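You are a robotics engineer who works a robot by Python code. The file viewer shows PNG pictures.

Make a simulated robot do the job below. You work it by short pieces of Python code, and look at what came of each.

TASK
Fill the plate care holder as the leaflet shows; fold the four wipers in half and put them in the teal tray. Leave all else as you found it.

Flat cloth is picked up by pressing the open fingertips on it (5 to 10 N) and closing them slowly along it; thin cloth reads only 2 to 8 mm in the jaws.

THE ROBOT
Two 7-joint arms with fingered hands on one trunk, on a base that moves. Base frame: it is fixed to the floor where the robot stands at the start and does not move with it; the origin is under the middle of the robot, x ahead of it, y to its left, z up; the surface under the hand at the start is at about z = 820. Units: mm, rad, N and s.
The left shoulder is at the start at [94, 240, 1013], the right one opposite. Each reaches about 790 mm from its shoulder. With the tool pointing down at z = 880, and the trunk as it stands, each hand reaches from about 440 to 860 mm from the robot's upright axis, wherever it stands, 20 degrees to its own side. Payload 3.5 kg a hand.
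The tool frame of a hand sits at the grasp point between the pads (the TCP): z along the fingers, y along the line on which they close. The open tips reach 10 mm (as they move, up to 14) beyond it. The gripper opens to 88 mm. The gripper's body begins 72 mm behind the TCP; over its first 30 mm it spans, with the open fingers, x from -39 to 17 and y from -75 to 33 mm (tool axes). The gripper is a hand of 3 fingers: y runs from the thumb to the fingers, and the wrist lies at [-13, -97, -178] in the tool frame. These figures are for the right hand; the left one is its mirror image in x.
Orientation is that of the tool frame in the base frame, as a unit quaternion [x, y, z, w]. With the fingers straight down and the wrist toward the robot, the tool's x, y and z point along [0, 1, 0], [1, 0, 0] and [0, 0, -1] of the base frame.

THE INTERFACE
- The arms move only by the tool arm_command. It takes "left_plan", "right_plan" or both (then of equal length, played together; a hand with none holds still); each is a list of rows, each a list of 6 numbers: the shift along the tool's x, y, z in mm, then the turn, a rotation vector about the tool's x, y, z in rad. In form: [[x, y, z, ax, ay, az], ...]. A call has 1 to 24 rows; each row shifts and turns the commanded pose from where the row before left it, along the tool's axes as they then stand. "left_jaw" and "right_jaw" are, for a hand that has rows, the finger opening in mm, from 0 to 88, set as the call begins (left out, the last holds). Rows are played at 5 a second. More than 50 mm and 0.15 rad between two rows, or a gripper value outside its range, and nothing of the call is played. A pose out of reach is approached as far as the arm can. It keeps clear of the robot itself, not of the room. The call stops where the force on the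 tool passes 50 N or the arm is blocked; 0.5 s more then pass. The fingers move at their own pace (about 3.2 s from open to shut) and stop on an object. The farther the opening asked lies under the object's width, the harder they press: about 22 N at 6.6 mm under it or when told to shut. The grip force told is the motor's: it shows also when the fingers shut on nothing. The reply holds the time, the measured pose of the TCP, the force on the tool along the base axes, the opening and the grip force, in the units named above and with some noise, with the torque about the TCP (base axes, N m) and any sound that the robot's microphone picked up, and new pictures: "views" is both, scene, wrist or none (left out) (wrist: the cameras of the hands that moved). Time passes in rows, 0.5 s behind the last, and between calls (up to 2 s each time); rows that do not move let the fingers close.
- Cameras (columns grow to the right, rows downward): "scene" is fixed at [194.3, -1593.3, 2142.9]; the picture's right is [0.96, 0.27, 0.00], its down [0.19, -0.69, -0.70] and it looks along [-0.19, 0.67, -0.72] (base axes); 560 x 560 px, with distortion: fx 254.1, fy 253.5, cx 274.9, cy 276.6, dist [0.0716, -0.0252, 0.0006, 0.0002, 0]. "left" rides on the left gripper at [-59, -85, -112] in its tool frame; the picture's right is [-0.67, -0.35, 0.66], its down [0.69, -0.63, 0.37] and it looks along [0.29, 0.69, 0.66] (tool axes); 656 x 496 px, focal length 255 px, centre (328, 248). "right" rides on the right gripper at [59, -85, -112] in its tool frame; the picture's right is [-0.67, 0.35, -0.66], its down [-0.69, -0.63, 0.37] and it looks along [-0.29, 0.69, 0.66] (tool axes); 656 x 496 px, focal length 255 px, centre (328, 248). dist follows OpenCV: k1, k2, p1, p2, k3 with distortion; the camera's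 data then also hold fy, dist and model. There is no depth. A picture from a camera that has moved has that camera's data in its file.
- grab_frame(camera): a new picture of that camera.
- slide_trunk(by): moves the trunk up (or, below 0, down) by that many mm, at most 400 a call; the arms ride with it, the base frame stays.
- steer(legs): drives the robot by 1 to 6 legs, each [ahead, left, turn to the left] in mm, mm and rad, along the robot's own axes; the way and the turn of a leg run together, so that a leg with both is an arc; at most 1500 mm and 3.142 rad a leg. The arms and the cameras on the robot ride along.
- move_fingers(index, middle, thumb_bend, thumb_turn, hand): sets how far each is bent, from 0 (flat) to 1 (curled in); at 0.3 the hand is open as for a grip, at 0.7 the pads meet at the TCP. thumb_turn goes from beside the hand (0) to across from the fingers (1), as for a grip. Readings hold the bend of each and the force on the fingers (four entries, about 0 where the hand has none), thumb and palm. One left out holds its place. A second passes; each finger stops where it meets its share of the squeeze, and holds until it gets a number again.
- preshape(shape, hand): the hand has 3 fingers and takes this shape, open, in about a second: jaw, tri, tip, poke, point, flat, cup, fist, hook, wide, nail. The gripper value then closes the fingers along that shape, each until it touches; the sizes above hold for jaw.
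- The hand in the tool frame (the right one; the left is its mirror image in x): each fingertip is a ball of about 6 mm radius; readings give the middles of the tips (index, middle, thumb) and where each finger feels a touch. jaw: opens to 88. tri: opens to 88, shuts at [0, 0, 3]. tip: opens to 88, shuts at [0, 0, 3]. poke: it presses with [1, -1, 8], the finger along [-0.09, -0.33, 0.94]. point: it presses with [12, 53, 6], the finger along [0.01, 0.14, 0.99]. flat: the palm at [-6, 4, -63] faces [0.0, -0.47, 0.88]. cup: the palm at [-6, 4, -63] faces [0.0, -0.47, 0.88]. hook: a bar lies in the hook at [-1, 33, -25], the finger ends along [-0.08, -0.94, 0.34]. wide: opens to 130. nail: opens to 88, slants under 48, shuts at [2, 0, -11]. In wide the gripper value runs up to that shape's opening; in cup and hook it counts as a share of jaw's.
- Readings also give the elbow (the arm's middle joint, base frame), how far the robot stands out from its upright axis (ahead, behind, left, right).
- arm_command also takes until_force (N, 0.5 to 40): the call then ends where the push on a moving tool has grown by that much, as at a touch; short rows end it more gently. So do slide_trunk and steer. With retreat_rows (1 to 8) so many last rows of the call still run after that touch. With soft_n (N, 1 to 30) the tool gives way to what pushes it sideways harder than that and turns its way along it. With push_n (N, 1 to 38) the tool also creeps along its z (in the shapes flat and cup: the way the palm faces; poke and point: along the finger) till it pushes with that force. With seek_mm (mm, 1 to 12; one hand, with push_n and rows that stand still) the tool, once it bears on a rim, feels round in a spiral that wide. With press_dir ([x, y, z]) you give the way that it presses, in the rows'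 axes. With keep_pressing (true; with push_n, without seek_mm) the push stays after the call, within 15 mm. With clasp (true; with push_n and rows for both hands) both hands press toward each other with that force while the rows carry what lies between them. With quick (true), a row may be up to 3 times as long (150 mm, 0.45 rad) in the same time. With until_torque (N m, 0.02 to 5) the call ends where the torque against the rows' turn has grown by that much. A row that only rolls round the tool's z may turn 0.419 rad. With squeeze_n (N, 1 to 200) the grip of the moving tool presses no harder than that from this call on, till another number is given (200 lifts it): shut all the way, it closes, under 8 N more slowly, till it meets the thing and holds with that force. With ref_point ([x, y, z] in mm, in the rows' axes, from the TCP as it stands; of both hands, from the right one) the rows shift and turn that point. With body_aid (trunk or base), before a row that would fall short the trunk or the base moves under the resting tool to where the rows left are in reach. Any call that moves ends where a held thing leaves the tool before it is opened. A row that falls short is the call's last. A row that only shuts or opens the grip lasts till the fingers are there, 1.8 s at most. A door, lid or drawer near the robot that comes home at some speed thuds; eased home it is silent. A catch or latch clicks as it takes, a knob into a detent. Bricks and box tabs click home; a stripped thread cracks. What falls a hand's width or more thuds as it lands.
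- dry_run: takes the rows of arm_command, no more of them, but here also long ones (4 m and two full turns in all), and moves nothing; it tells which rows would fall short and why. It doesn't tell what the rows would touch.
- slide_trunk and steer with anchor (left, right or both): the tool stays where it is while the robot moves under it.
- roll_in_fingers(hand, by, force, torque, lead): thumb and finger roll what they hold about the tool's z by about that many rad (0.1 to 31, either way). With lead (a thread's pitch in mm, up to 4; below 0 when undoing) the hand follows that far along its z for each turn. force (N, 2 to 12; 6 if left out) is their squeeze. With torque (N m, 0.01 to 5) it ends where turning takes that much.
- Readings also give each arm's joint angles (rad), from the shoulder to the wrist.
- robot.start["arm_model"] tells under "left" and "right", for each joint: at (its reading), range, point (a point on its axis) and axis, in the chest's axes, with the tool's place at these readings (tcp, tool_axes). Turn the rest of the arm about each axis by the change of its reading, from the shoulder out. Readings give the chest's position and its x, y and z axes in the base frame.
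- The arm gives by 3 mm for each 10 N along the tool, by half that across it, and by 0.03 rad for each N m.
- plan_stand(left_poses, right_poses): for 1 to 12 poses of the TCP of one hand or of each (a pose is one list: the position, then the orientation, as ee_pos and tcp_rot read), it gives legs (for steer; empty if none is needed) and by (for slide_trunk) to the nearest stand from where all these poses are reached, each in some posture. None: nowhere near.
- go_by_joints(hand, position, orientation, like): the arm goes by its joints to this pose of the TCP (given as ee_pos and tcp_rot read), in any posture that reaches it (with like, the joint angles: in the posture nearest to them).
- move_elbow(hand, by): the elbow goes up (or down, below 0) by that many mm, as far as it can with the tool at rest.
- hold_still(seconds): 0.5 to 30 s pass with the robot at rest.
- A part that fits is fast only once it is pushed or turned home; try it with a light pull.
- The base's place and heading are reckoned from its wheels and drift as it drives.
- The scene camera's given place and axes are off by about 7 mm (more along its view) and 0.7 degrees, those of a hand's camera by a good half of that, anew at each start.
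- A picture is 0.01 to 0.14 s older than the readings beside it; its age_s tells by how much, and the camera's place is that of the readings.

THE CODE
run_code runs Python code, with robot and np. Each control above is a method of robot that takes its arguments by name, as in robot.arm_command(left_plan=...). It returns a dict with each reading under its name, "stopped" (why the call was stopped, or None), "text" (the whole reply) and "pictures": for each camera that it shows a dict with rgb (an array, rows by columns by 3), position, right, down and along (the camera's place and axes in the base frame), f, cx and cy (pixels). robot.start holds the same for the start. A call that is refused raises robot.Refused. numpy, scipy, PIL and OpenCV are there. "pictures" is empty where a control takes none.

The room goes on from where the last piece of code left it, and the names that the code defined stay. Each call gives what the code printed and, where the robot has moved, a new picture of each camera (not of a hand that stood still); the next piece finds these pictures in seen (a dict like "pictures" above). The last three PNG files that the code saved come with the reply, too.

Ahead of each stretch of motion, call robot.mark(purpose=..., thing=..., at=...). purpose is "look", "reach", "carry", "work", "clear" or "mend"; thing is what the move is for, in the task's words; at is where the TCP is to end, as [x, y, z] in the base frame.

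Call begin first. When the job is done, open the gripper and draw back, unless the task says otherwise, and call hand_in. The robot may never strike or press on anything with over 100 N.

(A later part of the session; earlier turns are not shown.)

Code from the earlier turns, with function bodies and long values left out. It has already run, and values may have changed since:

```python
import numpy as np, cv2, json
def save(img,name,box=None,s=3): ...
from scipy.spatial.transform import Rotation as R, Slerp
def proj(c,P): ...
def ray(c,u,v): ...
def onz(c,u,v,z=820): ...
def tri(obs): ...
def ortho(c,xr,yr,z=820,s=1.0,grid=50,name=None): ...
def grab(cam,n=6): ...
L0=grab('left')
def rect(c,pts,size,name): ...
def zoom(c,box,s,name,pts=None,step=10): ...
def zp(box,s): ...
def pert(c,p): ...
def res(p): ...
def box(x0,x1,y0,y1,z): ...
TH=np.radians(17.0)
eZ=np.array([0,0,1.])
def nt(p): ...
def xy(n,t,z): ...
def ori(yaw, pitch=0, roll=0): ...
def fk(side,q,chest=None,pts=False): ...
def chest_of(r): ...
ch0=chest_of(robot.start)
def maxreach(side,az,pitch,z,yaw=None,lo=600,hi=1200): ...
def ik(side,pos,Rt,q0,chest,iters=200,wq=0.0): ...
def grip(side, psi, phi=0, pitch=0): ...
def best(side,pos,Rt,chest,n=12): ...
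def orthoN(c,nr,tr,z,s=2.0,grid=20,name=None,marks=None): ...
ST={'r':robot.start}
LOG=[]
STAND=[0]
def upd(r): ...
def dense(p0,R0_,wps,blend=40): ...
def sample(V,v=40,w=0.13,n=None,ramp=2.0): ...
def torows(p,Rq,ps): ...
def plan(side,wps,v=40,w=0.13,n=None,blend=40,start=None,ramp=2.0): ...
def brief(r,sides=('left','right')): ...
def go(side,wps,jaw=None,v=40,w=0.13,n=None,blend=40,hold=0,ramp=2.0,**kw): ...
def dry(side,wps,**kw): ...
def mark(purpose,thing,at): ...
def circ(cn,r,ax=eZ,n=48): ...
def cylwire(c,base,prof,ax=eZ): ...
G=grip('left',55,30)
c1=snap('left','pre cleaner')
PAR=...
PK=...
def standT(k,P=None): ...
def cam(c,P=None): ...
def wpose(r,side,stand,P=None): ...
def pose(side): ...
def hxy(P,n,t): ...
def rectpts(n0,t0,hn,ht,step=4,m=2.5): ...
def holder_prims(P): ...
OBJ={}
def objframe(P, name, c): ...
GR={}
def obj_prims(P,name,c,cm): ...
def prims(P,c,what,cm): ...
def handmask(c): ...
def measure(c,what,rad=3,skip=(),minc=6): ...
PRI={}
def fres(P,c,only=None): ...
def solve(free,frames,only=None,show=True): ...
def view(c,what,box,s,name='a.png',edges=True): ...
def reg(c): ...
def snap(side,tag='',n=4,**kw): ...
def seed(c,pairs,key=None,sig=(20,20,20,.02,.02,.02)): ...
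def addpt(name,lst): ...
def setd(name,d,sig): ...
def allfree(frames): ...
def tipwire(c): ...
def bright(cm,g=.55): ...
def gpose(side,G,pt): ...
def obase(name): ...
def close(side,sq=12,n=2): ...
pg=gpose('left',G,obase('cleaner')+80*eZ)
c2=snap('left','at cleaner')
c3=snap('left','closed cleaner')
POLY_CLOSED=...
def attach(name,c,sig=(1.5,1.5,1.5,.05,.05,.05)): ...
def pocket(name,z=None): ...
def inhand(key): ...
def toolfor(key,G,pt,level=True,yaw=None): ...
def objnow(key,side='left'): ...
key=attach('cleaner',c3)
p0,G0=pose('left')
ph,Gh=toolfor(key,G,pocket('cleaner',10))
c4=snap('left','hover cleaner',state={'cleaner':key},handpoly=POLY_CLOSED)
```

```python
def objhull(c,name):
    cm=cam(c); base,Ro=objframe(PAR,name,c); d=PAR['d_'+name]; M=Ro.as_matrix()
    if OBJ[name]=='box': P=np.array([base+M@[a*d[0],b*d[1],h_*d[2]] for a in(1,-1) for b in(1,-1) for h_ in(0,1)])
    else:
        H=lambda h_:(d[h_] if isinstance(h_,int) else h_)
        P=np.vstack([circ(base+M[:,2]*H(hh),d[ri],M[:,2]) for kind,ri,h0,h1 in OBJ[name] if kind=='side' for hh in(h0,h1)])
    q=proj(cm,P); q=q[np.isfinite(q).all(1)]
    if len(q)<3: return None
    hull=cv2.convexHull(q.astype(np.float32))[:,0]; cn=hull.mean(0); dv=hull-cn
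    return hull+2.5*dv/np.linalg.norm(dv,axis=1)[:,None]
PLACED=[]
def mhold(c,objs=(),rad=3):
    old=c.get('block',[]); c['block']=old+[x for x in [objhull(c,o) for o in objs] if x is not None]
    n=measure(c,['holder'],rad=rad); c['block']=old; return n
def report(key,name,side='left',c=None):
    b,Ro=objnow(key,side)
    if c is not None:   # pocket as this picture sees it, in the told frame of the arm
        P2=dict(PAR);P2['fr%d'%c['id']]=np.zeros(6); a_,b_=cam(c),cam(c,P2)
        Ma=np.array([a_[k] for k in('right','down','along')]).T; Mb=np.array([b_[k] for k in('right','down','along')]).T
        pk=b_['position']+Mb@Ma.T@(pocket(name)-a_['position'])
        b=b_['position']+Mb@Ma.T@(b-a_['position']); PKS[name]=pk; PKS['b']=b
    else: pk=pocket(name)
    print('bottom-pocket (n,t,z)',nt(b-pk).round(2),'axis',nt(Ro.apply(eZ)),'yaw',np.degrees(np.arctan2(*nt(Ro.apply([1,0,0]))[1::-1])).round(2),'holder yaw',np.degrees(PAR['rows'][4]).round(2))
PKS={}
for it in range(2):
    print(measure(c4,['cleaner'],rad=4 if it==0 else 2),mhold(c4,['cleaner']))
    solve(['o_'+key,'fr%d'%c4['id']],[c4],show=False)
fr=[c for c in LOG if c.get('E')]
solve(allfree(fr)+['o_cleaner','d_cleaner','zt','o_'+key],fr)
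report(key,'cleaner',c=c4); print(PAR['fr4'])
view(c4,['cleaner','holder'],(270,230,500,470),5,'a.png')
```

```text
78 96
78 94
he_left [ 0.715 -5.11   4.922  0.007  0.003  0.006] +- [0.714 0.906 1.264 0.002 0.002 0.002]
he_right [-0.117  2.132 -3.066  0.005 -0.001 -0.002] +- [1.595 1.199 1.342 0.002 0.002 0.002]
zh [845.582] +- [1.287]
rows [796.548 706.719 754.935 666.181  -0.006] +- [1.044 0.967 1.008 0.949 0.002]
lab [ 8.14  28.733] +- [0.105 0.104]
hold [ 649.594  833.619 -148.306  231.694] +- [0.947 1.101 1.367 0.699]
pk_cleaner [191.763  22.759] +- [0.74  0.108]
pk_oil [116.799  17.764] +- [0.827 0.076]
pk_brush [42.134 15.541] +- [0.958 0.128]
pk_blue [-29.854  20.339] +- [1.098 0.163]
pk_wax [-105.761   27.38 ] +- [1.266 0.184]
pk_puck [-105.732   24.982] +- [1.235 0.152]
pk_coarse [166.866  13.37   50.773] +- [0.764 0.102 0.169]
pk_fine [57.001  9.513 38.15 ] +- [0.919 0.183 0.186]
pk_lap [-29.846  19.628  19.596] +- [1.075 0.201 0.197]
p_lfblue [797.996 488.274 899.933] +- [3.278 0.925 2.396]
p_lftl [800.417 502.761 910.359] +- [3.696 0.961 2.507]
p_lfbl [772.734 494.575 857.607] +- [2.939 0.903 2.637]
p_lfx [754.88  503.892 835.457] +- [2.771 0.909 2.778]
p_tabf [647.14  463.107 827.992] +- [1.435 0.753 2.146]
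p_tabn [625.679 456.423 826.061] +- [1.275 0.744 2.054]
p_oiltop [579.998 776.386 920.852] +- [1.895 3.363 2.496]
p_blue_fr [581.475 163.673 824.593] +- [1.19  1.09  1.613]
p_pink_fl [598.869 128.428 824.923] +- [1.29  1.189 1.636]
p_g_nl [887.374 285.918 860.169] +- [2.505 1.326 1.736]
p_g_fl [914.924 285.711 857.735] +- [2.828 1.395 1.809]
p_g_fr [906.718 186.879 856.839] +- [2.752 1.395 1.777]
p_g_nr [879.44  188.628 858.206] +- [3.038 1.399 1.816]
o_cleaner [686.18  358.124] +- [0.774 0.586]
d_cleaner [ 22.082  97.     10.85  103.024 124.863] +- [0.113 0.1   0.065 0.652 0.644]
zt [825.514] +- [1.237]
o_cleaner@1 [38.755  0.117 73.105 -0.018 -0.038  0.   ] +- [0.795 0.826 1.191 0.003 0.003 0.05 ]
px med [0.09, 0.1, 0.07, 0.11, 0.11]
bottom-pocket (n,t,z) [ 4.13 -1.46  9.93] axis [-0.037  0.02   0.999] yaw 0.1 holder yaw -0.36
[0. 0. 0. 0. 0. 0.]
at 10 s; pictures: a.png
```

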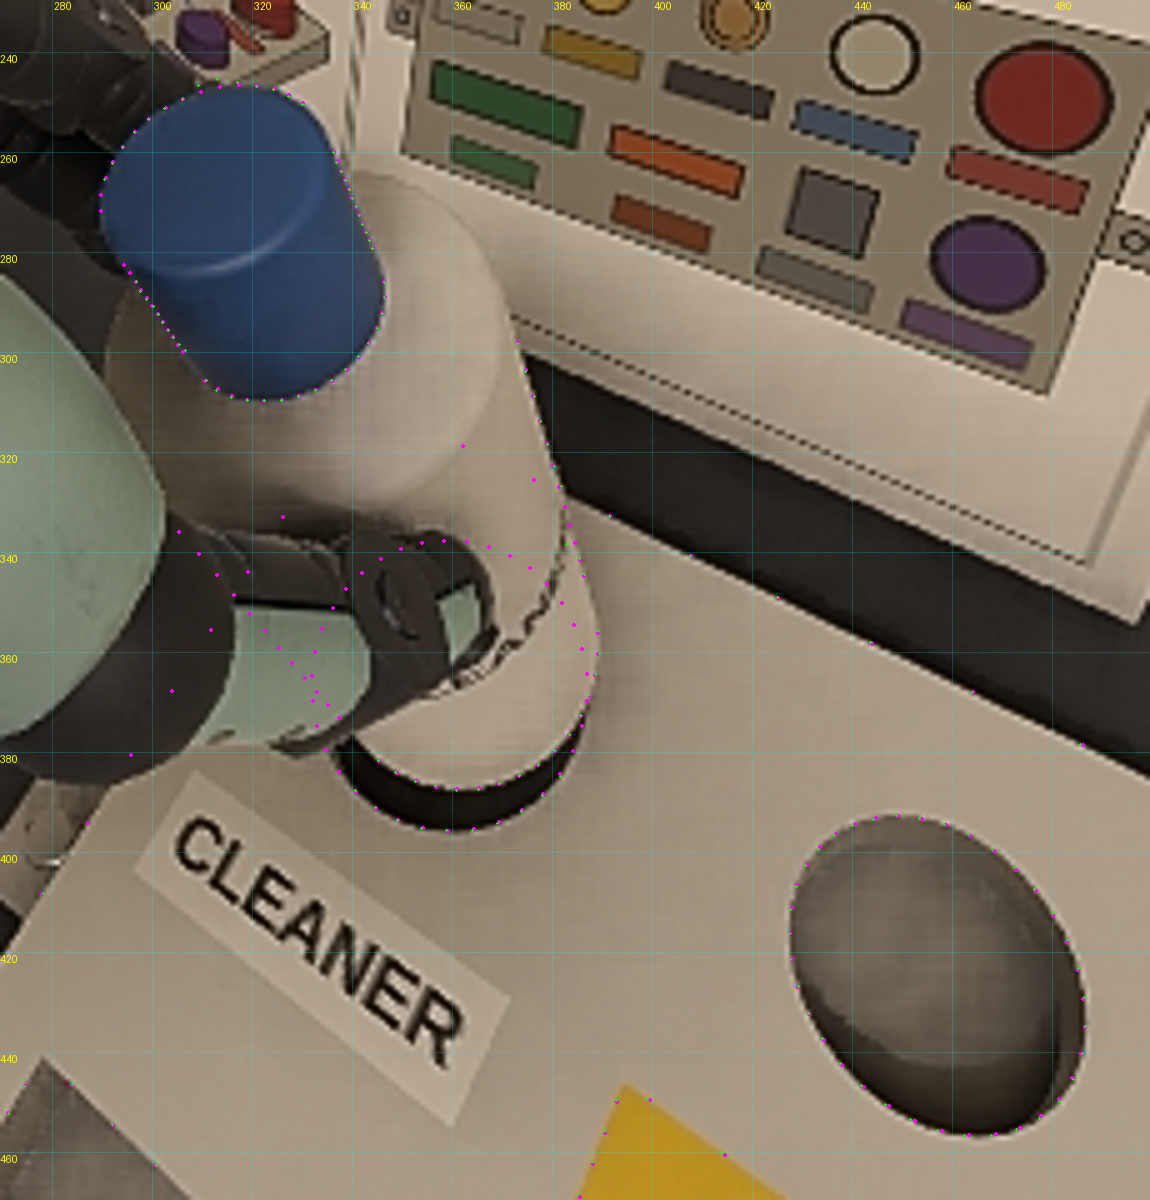

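```python
def align(key,name,c,dz,side='left',yaw=None):
    # tool pose that puts the held thing's foot dz over the pocket's mouth, by picture c
    b,Ro=objnow(key,side); report(key,name,side,c); off=PKS['b']-b
    return toolfor(key,pose(side)[1],PKS[name]-off+dz*eZ,yaw=yaw)
def refit(c,key,name,others=(),rad=3):
    for it in range(2):
        n=(measure(c,[name],rad=rad+1 if it==0 else 2),mhold(c,[name]+list(others),rad=rad))
        solve(['o_'+key,'fr%d'%c['id']],[c],show=False)
    print(n,'inhand',PAR['o_'+key],'fr',PAR['fr%d'%c['id']])
p1,G1=align(key,'cleaner',c4,2.5)
r=go('left',[(p1,G1)],n=3)
c5=snap('left','mouth cleaner',state={'cleaner':key},handpoly=POLY_CLOSED)
k2='cleaner@2';GR[k2]=GR[key];PAR['o_'+k2]=PAR['o_'+key].copy();PRI['o_'+k2]=(PAR['o_'+key].copy(),np.array([1,1,1,.03,.03,.03]));c5['state']={'cleaner':k2}
refit(c5,k2,'cleaner'); report(k2,'cleaner',c=c5)
view(c5,['cleaner','holder'],(270,230,500,470),5,'a.png')
```

```text
bottom-pocket (n,t,z) [ 4.13 -1.46  9.93] axis [-0.037  0.02   0.999] yaw 0.1 holder yaw -0.36
t 10.9 stopped: None
left nt [798.5 192.3 930.6] F [0.0, -1.0, -2.1] w 35.9 g 12.1 ff [6.9, 4.0, 0.1, 0.1, 10.7, 0.1] elbow [ 415.  306. 1135.] q [-0.918, 2.546, 1.066, 1.229, 1.682, -1.192, 2.36]
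{'left_touch': [[-5.3, 19.8, 3.2], [8.1, 20.1, 3.7], [-1.4, -21.9, 2.0]], "left joints allow a turn about the tool's z of": [1.047, 0.0]}
(77, 93) inhand [39.261 -0.153 73.058 -0.018 -0.032 -0.   ] fr [-0.271  0.009  0.062  0.    -0.     0.001]
bottom-pocket (n,t,z) [-0.08  0.9   2.09] axis [ 0.003 -0.004  1.   ] yaw 0.04 holder yaw -0.36
at 11 s; pictures: scene, left, a.png
```

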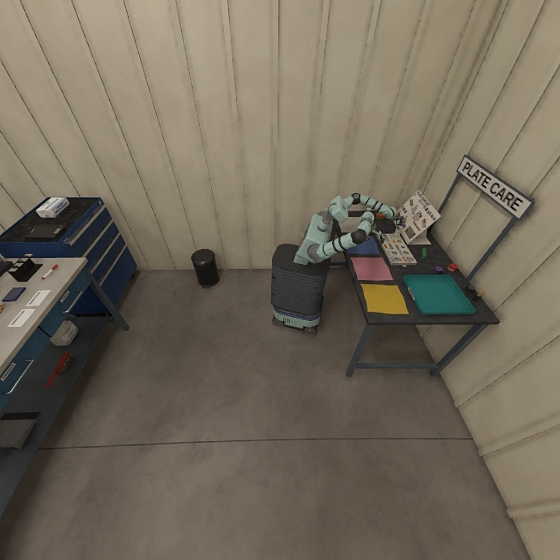

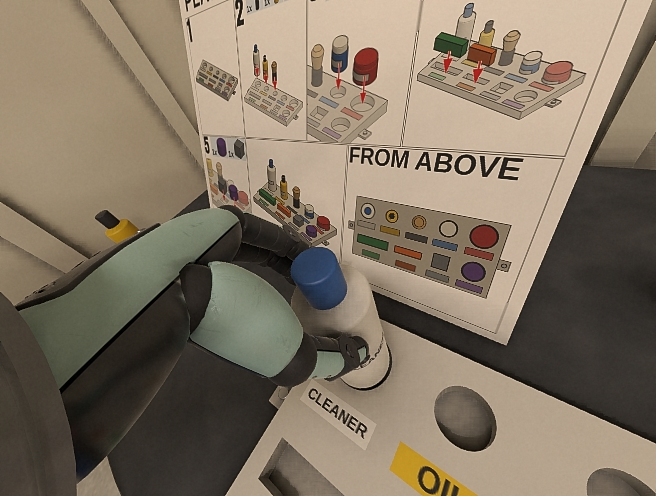

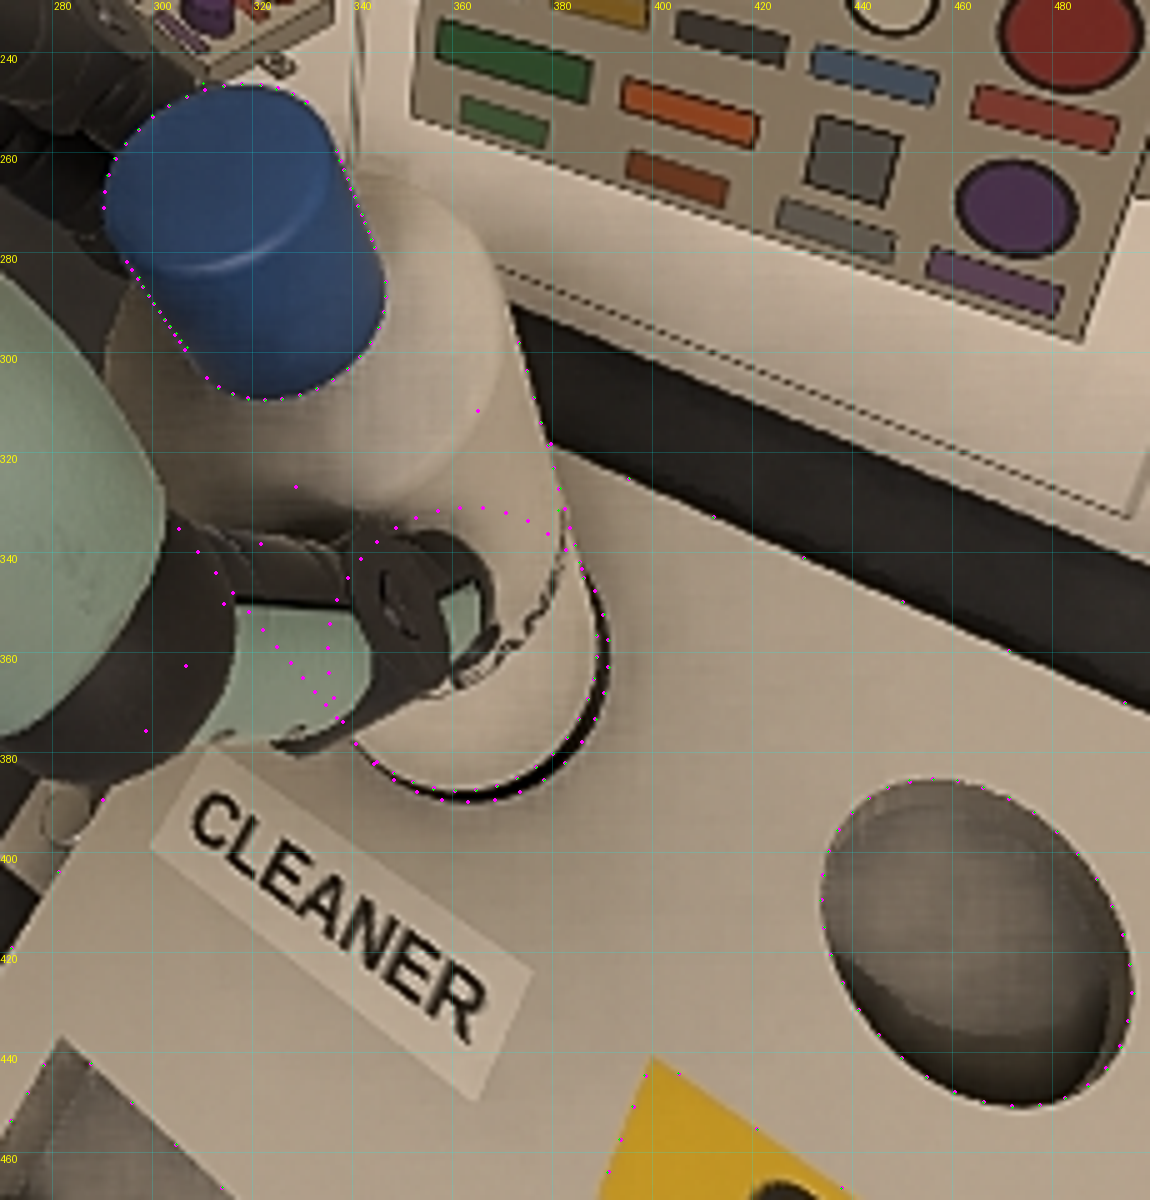

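```python
def insert(key,name,c,depth=19,side='left',uf=5,yaw=None,first=1.0,**kw):
    p1,G1=align(key,name,c,first,side,yaw); p0,G0=pose(side)
    zs=np.linspace(0,-(depth+first),int(np.ceil((depth+first)/3.5))+1)
    n0=max(1,int(np.ceil(max(np.linalg.norm(p1-p0)/4,(G1*G0.inv()).magnitude()/.03))))
    ps=[(p0+(p1-p0)*u,R.from_rotvec((G1*G0.inv()).as_rotvec()*u)*G0) for u in np.arange(1,n0)/n0]+[(p1+z*eZ,G1) for z in zs]
    r=upd(robot.arm_command(**{side+'_plan':torows(p0,G0,ps)},until_force=uf,**kw)); brief(r,(side,))
    print('depth reached',round(float(pose(side)[0][2]-(p1[2]-first)),1)); return r
r=insert(k2,'cleaner',c5,19)
c6=snap('left','in cleaner',state={'cleaner':k2},handpoly=POLY_CLOSED)
view(c6,['cleaner','holder'],(270,230,500,470),5,'a.png')
```

```text
bottom-pocket (n,t,z) [-0.08  0.9   2.09] axis [ 0.003 -0.004  1.   ] yaw 0.04 holder yaw -0.36
t 13.1 stopped: stopped in row 7 (left hand): the force on the tool changed by as much as was asked; the commanded pose now lies on the row's line, as far along as the tool got
left nt [797.6 191.  913.3] F [0.8, -0.7, -0.2] w 36.4 g 12.0 ff [7.0, 4.6, 0.0, 0.0, 11.5, 0.0] elbow [ 417.  306. 1131.] q [-0.939, 2.552, 1.045, 1.244, 1.655, -1.148, 2.391]
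{'left_touch': [[-4.9, 19.9, 2.5], [8.2, 19.7, 4.2], [-1.2, -22.5, 2.2]], "left joints allow a turn about the tool's z of": [2.094, 0.0], 'stopped in row 7 (left hand)': "the force on the tool changed by as much as was asked; the commanded pose now lies on the row's line, as far along as the tool got"}
depth reached -15.2
at 13 s; pictures: scene, left, a.png
```

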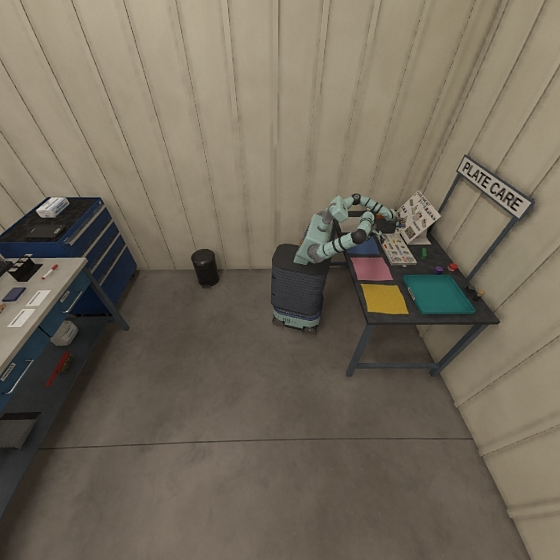

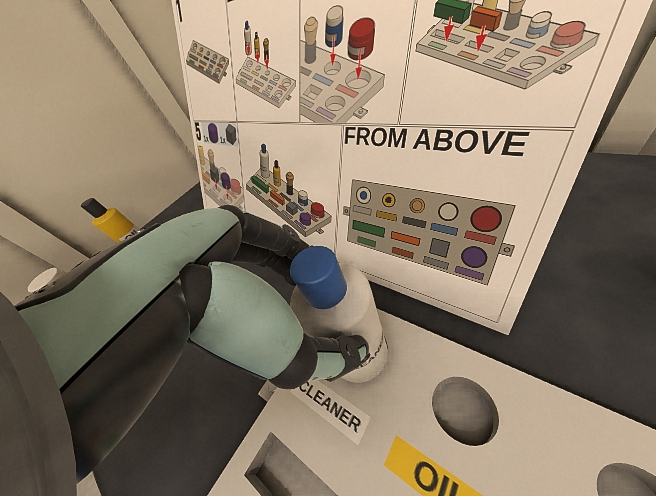

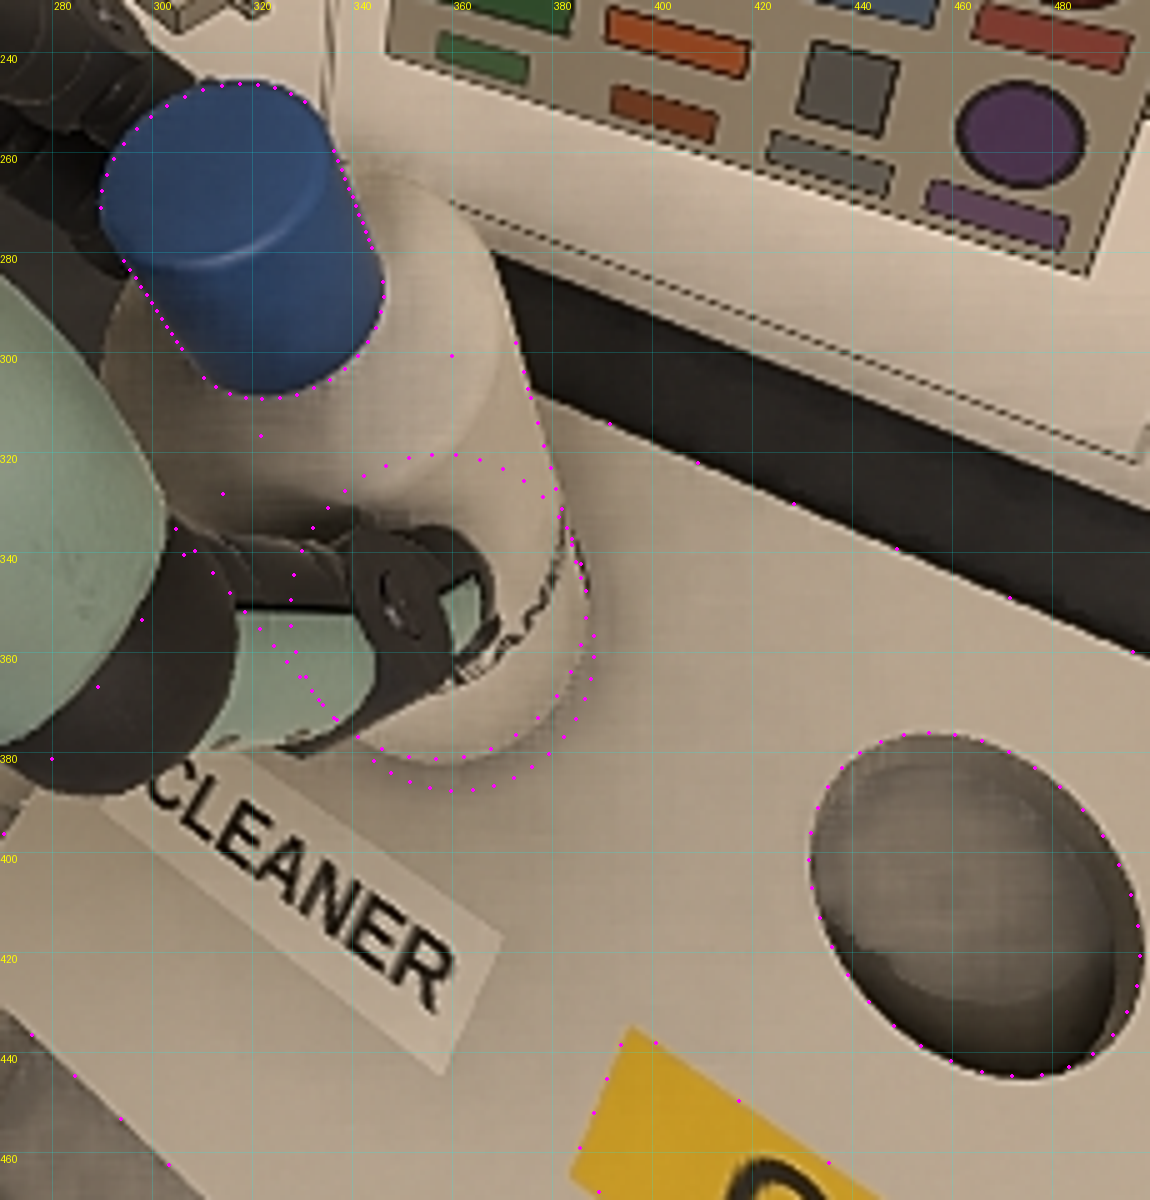

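```python
mhold(c6,['cleaner']); solve(['fr%d'%c6['id']],[c6],only=['holder'],show=False)
cm=cam(c6)
zoom(bright(cm,.8),(420,365,510,455),10,'a.png',[circ(pocket('oil',-d),17.8)[::1] for d in (12,16,20)],20)
OBJ['oil']=[('side',0,0.,1),('near',0,0.,0),('side',2,3,4),('far',2,4,0),('near',2,3,0)]
setd('oil',[17,70,8,77,96.],[3,.1,3,5,5]); PAR['o_oil']=nt(PAR['p_oiltop'])[:2].copy()
view(c2,['oil'],(190,140,330,280),7,'b.png'); view(c1,['oil'],(220,180,370,300),7,'c.png')
```

```text
at 13 s; pictures: a.png, b.png, c.png
```

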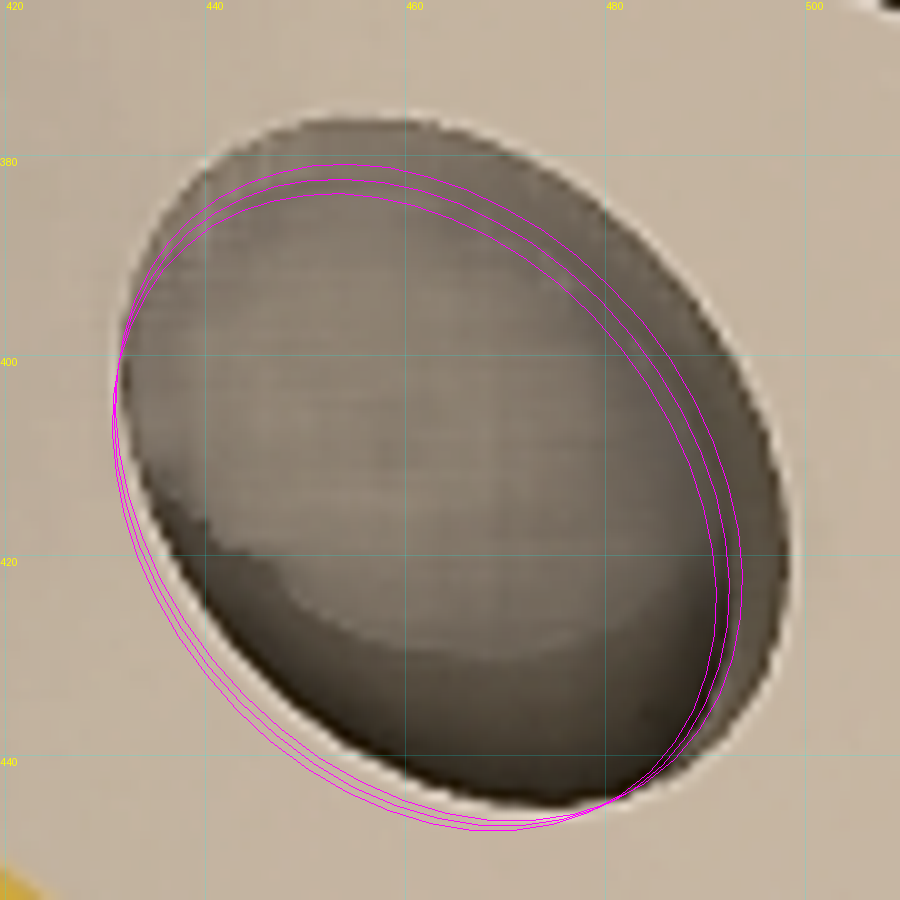

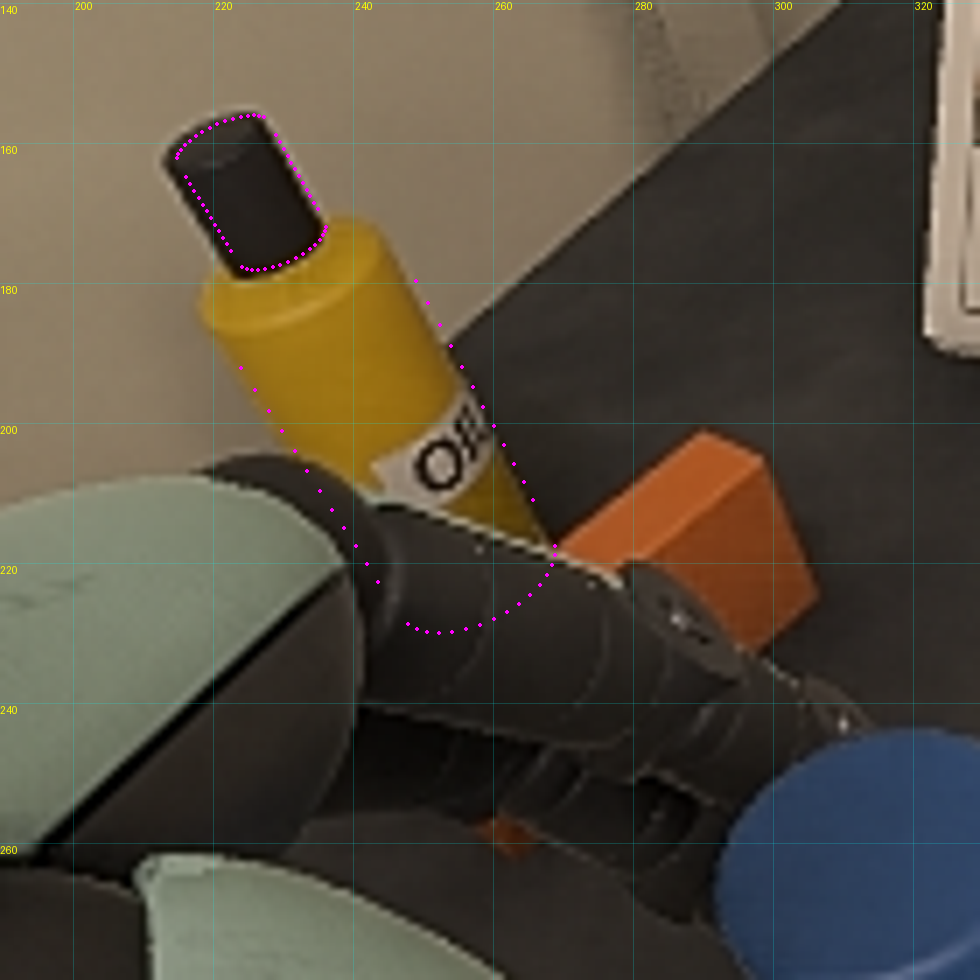

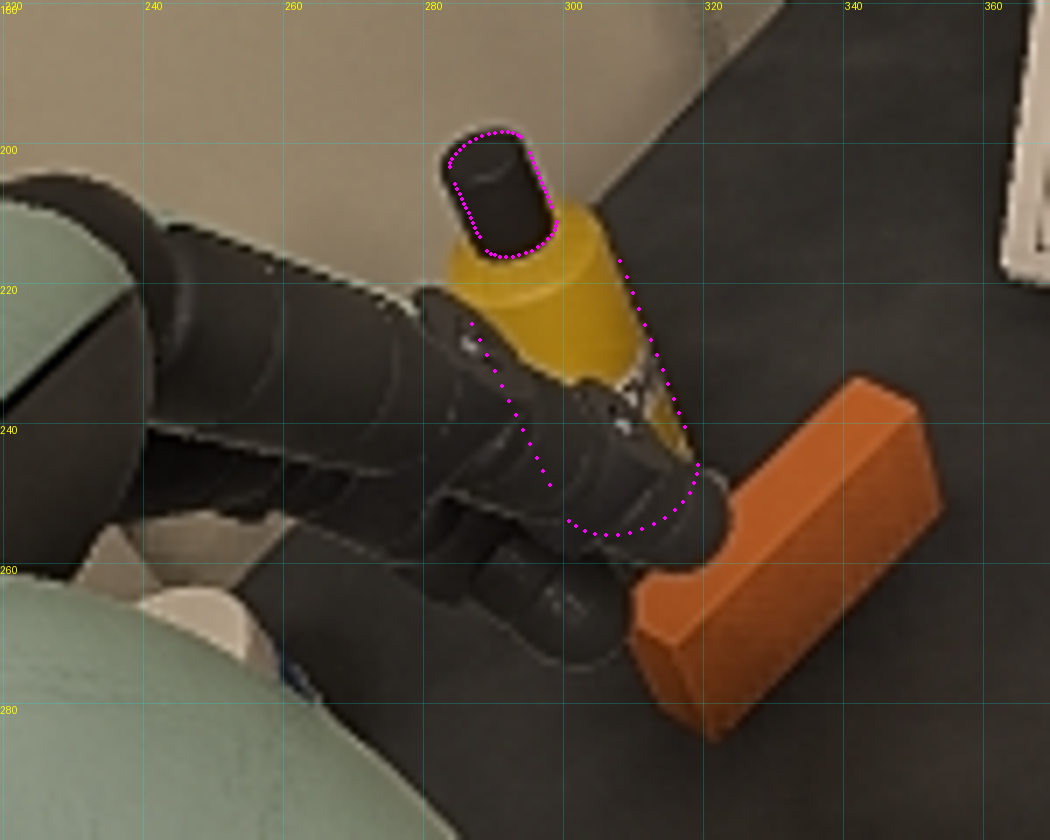

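```python
for c in (L0,c1,c2,c4,c6): 
    print(measure(c,['oil'],rad=3,skip=('near0',)),end=' ')
solve(['o_oil','d_oil'],[L0,c1,c2,c4,c6],only=['oil'])
def basepose():
    x,y,hd=ST['r']['robot x, y, heading']; Rm,tt=standT(STAND[0]); p=Rm.apply([x,y,0])+tt; return np.r_[nt(p)[:2],np.degrees(hd+Rm.as_rotvec()[2]-TH)]
def rel(wp,stand):
    # a world pose as it would lie if the robot stood at stand (n,t,heading deg), mapped to the present stand
    b=basepose(); Rz=R.from_euler('z',b[2]-stand[2],degrees=True)
    return (Rz.apply(wp[0]-xy(stand[0],stand[1],0))+xy(b[0],b[1],0),Rz*wp[1])
def drychain(side,wps):
    p,Rq=pose(side); r=robot.dry_run(**{side+'_plan':torows(p,Rq,[(w[0],w[1]) for w in wps])}); print(r['text']); return r
print(basepose())
Go=grip('left',83,40); po=gpose('left',Go,obase('oil')+55*eZ); zo=Go.apply(eZ)
SA=(100,-250,-90)
p0,G0=pose('left')
W=[(p0-70*G0.apply(eZ),G0),(po-90*zo,Go),(po,Go),(po+90*eZ,Go)]
drychain('left',W)
W+=[(xy(600,400,1020),Go),rel((xy(797,117,960),grip('left',100,40)),SA),rel((xy(797,117,888),grip('left',100,40)),SA)]
drychain('left',W)
Gb=grip('left',48,45)
W+=[rel((xy(797,117,1000),grip('left',100,40)),SA),rel((xy(1000,-450,930),Gb),SA),rel((xy(1068,-497,865),Gb),SA)]
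r=drychain('left',W); print(r.keys())
ch=chest_of(ST['r'])
for j1 in(-1.1,-.5,0,.5,1,1.5,2,2.5,2.9):
    print(j1,[ (fk('left',[j1,j2,0,1,0,0,0],ch,True)[2][3]-[94,240,1013]).round() for j2 in(0.8,2.3)])
```

```text
19 60 71 56 64 o_oil [780.403 573.191] +- [0.096 0.219]
d_oil [16.838 70.     8.687 77.062 96.849] +- [0.174 0.1   0.072 0.158 0.137]
px med [0.11, 0.11, 0.12, 0.07, 0.07]
[ -0.577  -2.229 -16.943]
every row is in reach
left fingertips at the last pose, as now bent (base frame): [[578.0, 801.0, 975.0], [568.0, 798.0, 966.0], [583.0, 751.0, 973.0]]
left hand would fall short: row 6 (row 6: joint 7 at its end (1 is at the shoulder); short by 821.0 mm and 1.553 rad; another posture of the arm reaches the last pose; with body_aid the robot looks for a place from which the rows are in reach)
left fingertips at the last pose, as now bent (base frame): [[-393.0, 694.0, 885.0], [-390.0, 684.0, 876.0], [-343.0, 699.0, 883.0]]
left hand would fall short: row 6 (row 6: joint 7 at its end (1 is at the shoulder); short by 821.0 mm and 1.553 rad; another posture of the arm reaches the last pose; with body_aid the robot looks for a place from which the rows are in reach)
left fingertips at the last pose, as now bent (base frame): [[231.0, 986.0, 866.0], [225.0, 978.0, 856.0], [266.0, 950.0, 863.0]]
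dict_keys(['stopped', 'text', 'left hand would fall short', 'left fingertips at the last pose, as now bent (base frame)', 'pictures'])
-1.1 [array([-247.,  178.,  -11.]), array([147., 249.,  79.])]
-0.5 [array([-156.,  210., -149.]), array([134., 232., 140.])]
0 [array([ -29.,  216., -211.]), array([ 97., 224., 179.])]
0.5 [array([ 111.,  202., -208.]), array([ 46., 224., 197.])]
1 [array([ 231.,  170., -140.]), array([ -7., 232., 188.])]
1.5 [array([301., 129., -24.]), array([-49., 245., 157.])]
2 [array([304.,  89., 111.]), array([-69., 261., 109.])]
2.5 [array([239.,  59., 233.]), array([-63., 275.,  58.])]
2.9 [array([148.,  48., 301.]), array([-40., 284.,  22.])]
at 13 s; pictures: scene
```

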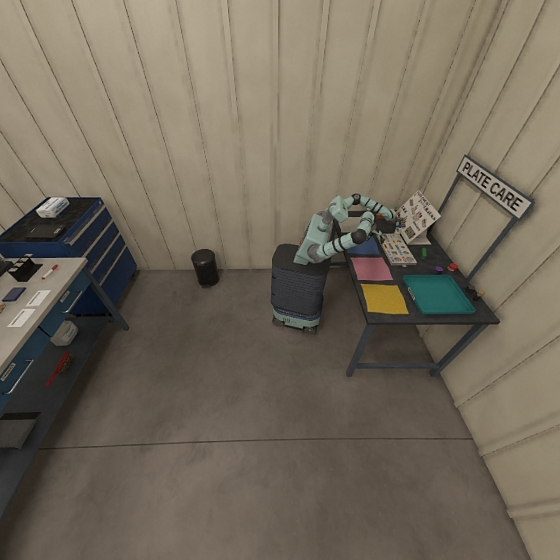

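```python
def chest_at(stand,ch=None):
    ch=ch or ch0; Rz=R.from_euler('z',np.radians(stand[2])+TH).as_matrix()
    return Rz@(ch[0]-np.array([0.1,-2.3,0]))+xy(stand[0],stand[1],0),Rz@ch[1]
def ikfree(side,pos,Rt,q0,chest,elbow=None,iters=100):
    q=np.array(q0,float); Rt=Rt.as_matrix()
    for it in range(iters):
        p,Ro,P,A=fk(side,q,chest,True)
        e=np.r_[pos-p,200*R.from_matrix(Rt@Ro.T).as_rotvec()]
        J=np.vstack([np.cross(A,p-P).T,200*A.T]); en=np.linalg.norm(e)
        if en>60:e=e*60/en
        Ji=J.T@np.linalg.inv(J@J.T+30*np.eye(6)); dq=Ji@e
        if elbow is not None:
            Je=np.cross(A,P[3]-P).T; Je[:,3:]=0; nv=np.linalg.svd(J)[2][-1]; de=Je@nv
            st=np.clip(de@(elbow-P[3])/(de@de+2000)*.3,-.15,.15); dq=dq+nv*st
            if en<.3 and abs(st)<.002: break
        elif en<.2: break
        q=q+dq
    return q,en,P[3]
wrap=lambda q:(q+np.pi)%(2*np.pi)-np.pi
def family(side,pos,Rt,chest,swivels=(0,45,90,135)):
    # swivel 0: elbow up, 90: elbow to the outer side, 180: down
    sg=1 if side=='left' else -1
    sh=chest[0]+chest[1]@np.array([28,sg*238,2.]); w=pos+Rt.apply([13*sg,-97,-178]); d=(w-sh)/np.linalg.norm(w-sh)
    out_=np.cross(eZ,d)*sg; out_/=np.linalg.norm(out_); up=np.cross(d,out_)*sg
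    print('  wrist dist',round(np.linalg.norm(w-sh)))
    for s in swivels:
        el=(sh+w)/2+200*(np.cos(np.radians(s))*up+np.sin(np.radians(s))*out_)
        for q0 in([1.5,1.0,0,1,0,.5,0],[1.5,1.0,1.5,1,1,-.5,1],[1.5,1,-1.5,1,-1,.5,-1]):
            q,e,E=ikfree(side,pos,Rt,q0,chest,el,200)
            if e<1 and q[3]>0: break
        q=wrap(q); 
        if q[5]>0: q[4]+=np.pi;q[5]*=-1;q[6]+=np.pi; q=wrap(q)
        print('   sw',s,'err',round(e,1),'q',q.round(2),'flip j5,j7',wrap(q[[4,6]]+np.pi).round(2),'elbow',nt(E).round())
S0_=(0,0,-17)
for nm,stand,p_,G_ in [('oil',S0_,po,Go),('oil pocket',SA,xy(797,117,888),grip('left',100,40)),('brush',SA,xy(1068,-497,865),Gb),('brush pk',SA,xy(797,42,872),grip('left',95,45)),('wax',SA,xy(1063,-206,855),grip('left',65,45))]:
    print(nm); family('left',p_,G_,chest_at(stand),(-45,0,45,90))
```

```text
oil
  wrist dist 563
   sw -45 err 0.0 q [ 2.04  0.99  2.46  0.95 -1.69 -0.38  0.43] flip j5,j7 [ 1.45 -2.71] elbow [ 468.  283. 1099.]
   sw 0 err 0.0 q [ 2.23  1.34  3.09  0.93  2.31 -0.25  1.92] flip j5,j7 [-0.83 -1.22] elbow [ 422.  353. 1128.]
   sw 45 err 0.0 q [ 1.86  1.65 -2.13  0.96  1.52 -0.66  2.24] flip j5,j7 [-1.63 -0.9 ] elbow [ 379.  415. 1090.]
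   sw 90 err 0.0 q [ 0.83  1.55 -0.49  0.94  1.19 -1.04  2.13] flip j5,j7 [-1.95 -1.01] elbow [ 362.  439. 1012.]
oil pocket
  wrist dist 490
   sw -45 err 0.0 q [ 1.57  2.34  2.46  1.2  -1.5  -0.34  0.23] flip j5,j7 [ 1.64 -2.92] elbow [ 592. -248. 1122.]
   sw 0 err 0.0 q [-1.83  1.06  0.17  1.36  1.34 -0.25  3.08] flip j5,j7 [-1.8  -0.07] elbow [ 528. -161. 1188.]
   sw 45 err 0.0 q [-1.59  0.59  0.72  1.38  1.27 -0.84  2.76] flip j5,j7 [-1.87 -0.38] elbow [ 442.  -73. 1137.]
   sw 90 err 0.0 q [-1.19  0.33  1.3   1.39  1.08 -1.33  2.51] flip j5,j7 [-2.06 -0.64] elbow [ 408.  -42. 1015.]
brush
  wrist dist 578
   sw -45 err 0.0 q [ 1.5   1.56  2.85  0.62 -2.56 -0.35  1.07] flip j5,j7 [ 0.59 -2.07] elbow [ 623. -470. 1046.]
   sw 0 err 0.0 q [ 1.28  1.81 -2.39  0.64  2.08 -0.4   1.91] flip j5,j7 [-1.06 -1.23] elbow [ 634. -421. 1063.]
   sw 45 err 0.0 q [-2.9   2.19  2.72  0.33  1.17 -0.67  1.74] flip j5,j7 [-1.98 -1.4 ] elbow [ 629. -403. 1023.]
   sw 90 err 0.0 q [-0.15  1.5   0.45  0.62  1.06 -0.94  2.24] flip j5,j7 [-2.09 -0.91] elbow [ 645. -354.  995.]
brush pk
  wrist dist 431
   sw -45 err 0.0 q [ 1.17  2.19  2.88  1.59 -0.59 -0.47 -0.59] flip j5,j7 [2.55 2.55] elbow [ 606. -302. 1140.]
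   sw 0 err 0.0 q [-1.95  1.1   0.3   1.67  0.57 -0.46 -2.28] flip j5,j7 [-2.57  0.87] elbow [ 531. -186. 1209.]
   sw 45 err 0.0 q [-1.63  0.57  0.73  1.69  0.97 -0.92 -3.11] flip j5,j7 [-2.17  0.03] elbow [ 431.  -73. 1147.]
   sw 90 err 0.0 q [-1.17  0.24  1.25  1.7   0.95 -1.38  2.73] flip j5,j7 [-2.19 -0.41] elbow [385. -39. 999.]
wax
  wrist dist 569
   sw -45 err 0.0 q [ 2.91  2.23  1.2   0.35 -2.34 -0.43  0.95] flip j5,j7 [ 0.8  -2.19] elbow [ 628. -317. 1021.]
   sw 0 err 0.0 q [ 2.41  2.29  2.72  0.37  2.43 -0.39  1.45] flip j5,j7 [-0.71 -1.69] elbow [ 625. -299. 1029.]
   sw 45 err 0.0 q [-1.03  1.35  0.49  0.7   1.52 -0.58  2.3 ] flip j5,j7 [-1.62 -0.84] elbow [ 623. -233. 1047.]
   sw 90 err 0.0 q [-0.76  1.15  1.01  0.71  1.04 -0.87  2.17] flip j5,j7 [-2.1  -0.98] elbow [ 615. -212.  993.]
at 13 s; pictures: none, as the robot has not moved
```

```python
def lerpstand(a,b,u): return tuple(np.array(a)+(np.array(b)-np.array(a))*u)
def chain(psi_o,psi_b,psi_w,phi_o=40,phi_b=45,SA=(100,-250,-90)):
    Go=grip('left',83,phi_o); po=gpose('left',Go,obase('oil')+55*eZ); zo=Go.apply(eZ)
    Hh=(xy(740,230,1040),grip('left',60,phi_o))
    W=[(p0-70*G0.apply(eZ),G0),(po-90*zo,Go),(po,Go),(po+130*eZ,Go),Hh]
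    W+=[rel(Hh,lerpstand(S0_,SA,u)) for u in(.33,.66,1)]
    Gp=grip('left',psi_o,phi_o); Gb=grip('left',48,phi_b); Gbp=grip('left',psi_b,phi_b); Gw=grip('left',62,45); Gwp=grip('left',psi_w,45)
    W+=[rel(w,SA) for w in [(xy(797,117,930),Gp),(xy(797,117,888),Gp),(xy(740,117,970),Gp),(xy(1010,-440,935),Gb),(xy(1068,-497,865),Gb),(xy(1030,-470,930),Gb),(xy(797,42,910),Gbp),(xy(797,42,872),Gbp),(xy(750,42,930),Gbp),(xy(1020,-190,915),Gw),(xy(1063,-206,856),Gw),(xy(1040,-206,915),Gw),(xy(797,-106,900),Gwp),(xy(797,-106,862),Gwp)]]
    drychain('left',W)
chain(80,80,60)
chain(75,75,55,35,40)
```

```text
Traceback (most recent call last):
  File "code25", line 11, in <module>
    chain(80,80,60)
    ~~~~~^^^^^^^^^^
  File "code25", line 10, in chain
    drychain('left',W)
    ~~~~~~~~^^^^^^^^^^
  File "code23", line 12, in drychain
    p,Rq=pose(side); r=robot.dry_run(**{side+'_plan':torows(p,Rq,[(w[0],w[1]) for w in wps])}); print(r['text']); return r
                       ~~~~~~~~~~~~~^^^^^^^^^^^^^^^^^^^^^^^^^^^^^^^^^^^^^^^^^^^^^^^^^^^^^^^^^^
Refused: row 17 goes too far
at 13 s; pictures: scene
```

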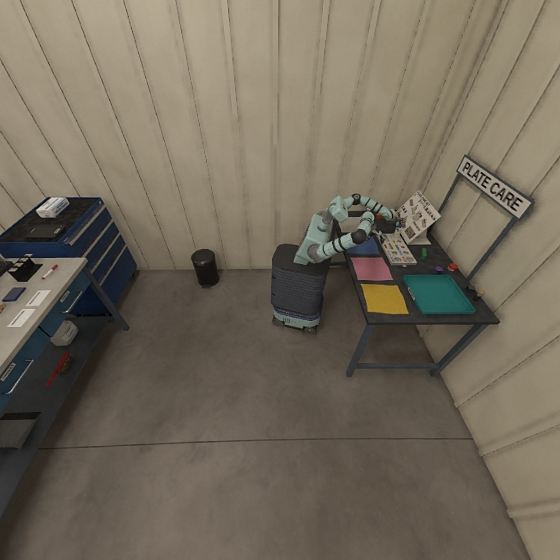

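```python
def chain(psi_o,psi_b,phi_o=40,phi_b=45,SA=(100,-250,-90)):
    Go=grip('left',83,phi_o); po=gpose('left',Go,obase('oil')+55*eZ); zo=Go.apply(eZ)
    Hh=(xy(740,230,1040),grip('left',60,phi_o))
    W=[(po-90*zo,Go),(po,Go),Hh]
    W+=[rel(Hh,lerpstand(S0_,SA,u)) for u in(.33,.66,1)]
    Gp=grip('left',psi_o,phi_o); Gb=grip('left',48,phi_b); Gbp=grip('left',psi_b,phi_b)
    W+=[rel(w,SA) for w in [(xy(797,117,888),Gp),(xy(1010,-440,935),Gb),(xy(1068,-497,865),Gb),(xy(797,42,872),Gbp)]]
    drychain('left',W)
chain(80,80)
chain(75,75,35,40)
chain(70,70,35,40)
```

```text
left hand would fall short: row 6 (row 6: joint 1, 3 at its end (1 is at the shoulder); short by 54.0 mm and 0.052 rad; another posture of the arm reaches the last pose; with body_aid the robot looks for a place from which the rows are in reach)
left fingertips at the last pose, as now bent (base frame): [[-316.0, 702.0, 870.0], [-317.0, 693.0, 860.0], [-267.0, 690.0, 868.0]]
left hand would fall short: row 6 (row 6: joint 1, 3 at its end (1 is at the shoulder); short by 59.0 mm and 0.07 rad; another posture of the arm reaches the last pose; with body_aid the robot looks for a place from which the rows are in reach)
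left fingertips at the last pose, as now bent (base frame): [[-315.0, 704.0, 869.0], [-317.0, 694.0, 860.0], [-267.0, 688.0, 867.0]]
left hand would fall short: row 6 (row 6: joint 1, 3 at its end (1 is at the shoulder); short by 59.0 mm and 0.07 rad; another posture of the arm reaches the last pose; with body_aid the robot looks for a place from which the rows are in reach)
left fingertips at the last pose, as now bent (base frame): [[-314.0, 706.0, 869.0], [-316.0, 696.0, 860.0], [-268.0, 686.0, 867.0]]
at 13 s; pictures: scene
```

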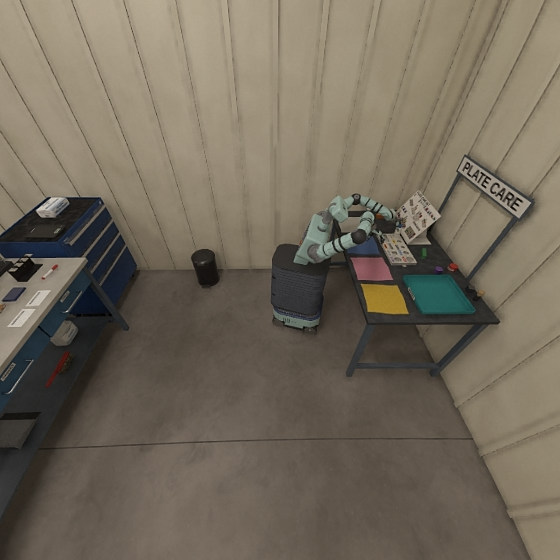

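```python
def release(side,jaw,wps,v=35,w=0.13,**kw):
    rows=[[0.]*6]+plan(side,wps,v,w); assert len(rows)<=24,len(rows)
    r=upd(robot.arm_command(**{side+'_plan':rows,side+'_jaw':jaw},**kw)); brief(r,(side,)); return r
p0,G0=pose('left')
Go=grip('left',80,38); po=gpose('left',Go,obase('oil')+54*eZ); zo=Go.apply(eZ)
drychain('left',[(p0-80*G0.apply(eZ),G0),(po-80*zo,Go),(po,Go),(po+60*eZ,Go)])
mark('clear','cleaner bottle',p0-80*G0.apply(eZ))
W=[(p0-85*G0.apply(eZ),G0,40),(po-80*zo,Go)]
rows=[[0.]*6]+plan('left',W,40); print(len(rows))
def runrows(side,rows,jaw=None,**kw):
    a={side+'_plan':rows}
    if jaw is not None:a[side+'_jaw']=jaw
    r=upd(robot.arm_command(**a,**kw)); brief(r,(side,)); return r
r=release('left',58,[(p0-85*G0.apply(eZ),G0)],v=30)
c7=snap('left','left cleaner')
mark('reach','oil bottle',po)
r=go('left',[(po-80*zo,Go)],v=42)
c8=snap('left','pre oil')
view(c8,['oil'],(230,200,500,440),4,'a.png'); save(c7['rgb'],'b.png',None,1.5)
```

```text
every row is in reach
left fingertips at the last pose, as now bent (base frame): [[580.0, 801.0, 943.0], [569.0, 798.0, 935.0], [582.0, 751.0, 942.0]]
15
t 15.6 stopped: None
left nt [765.4 214.4 988.1] F [0.3, -0.9, -1.2] w 57.0 g 0.1 ff [0.0, 0.1, 0.0, 0.0, 0.0, 0.1] elbow [ 386.  344. 1154.] q [-0.775, 2.393, 1.105, 1.377, 1.733, -1.358, 2.356]
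{"left joints allow a turn about the tool's z of": [1.047, -0.524]}
t 18.2 stopped: None
left nt [729.3 582.8 947.1] F [0.7, -1.5, -1.1] w 57.0 g 0.2 ff [0.0, 0.0, 0.0, 0.1, 0.1, 0.0] elbow [ 310.  447. 1106.] q [-0.801, 1.955, 0.808, 1.063, 1.58, -0.89, 2.068]
{"left joints allow a turn about the tool's z of": [0.698, -0.524]}
at 18 s; pictures: scene, left, a.png, b.png
```

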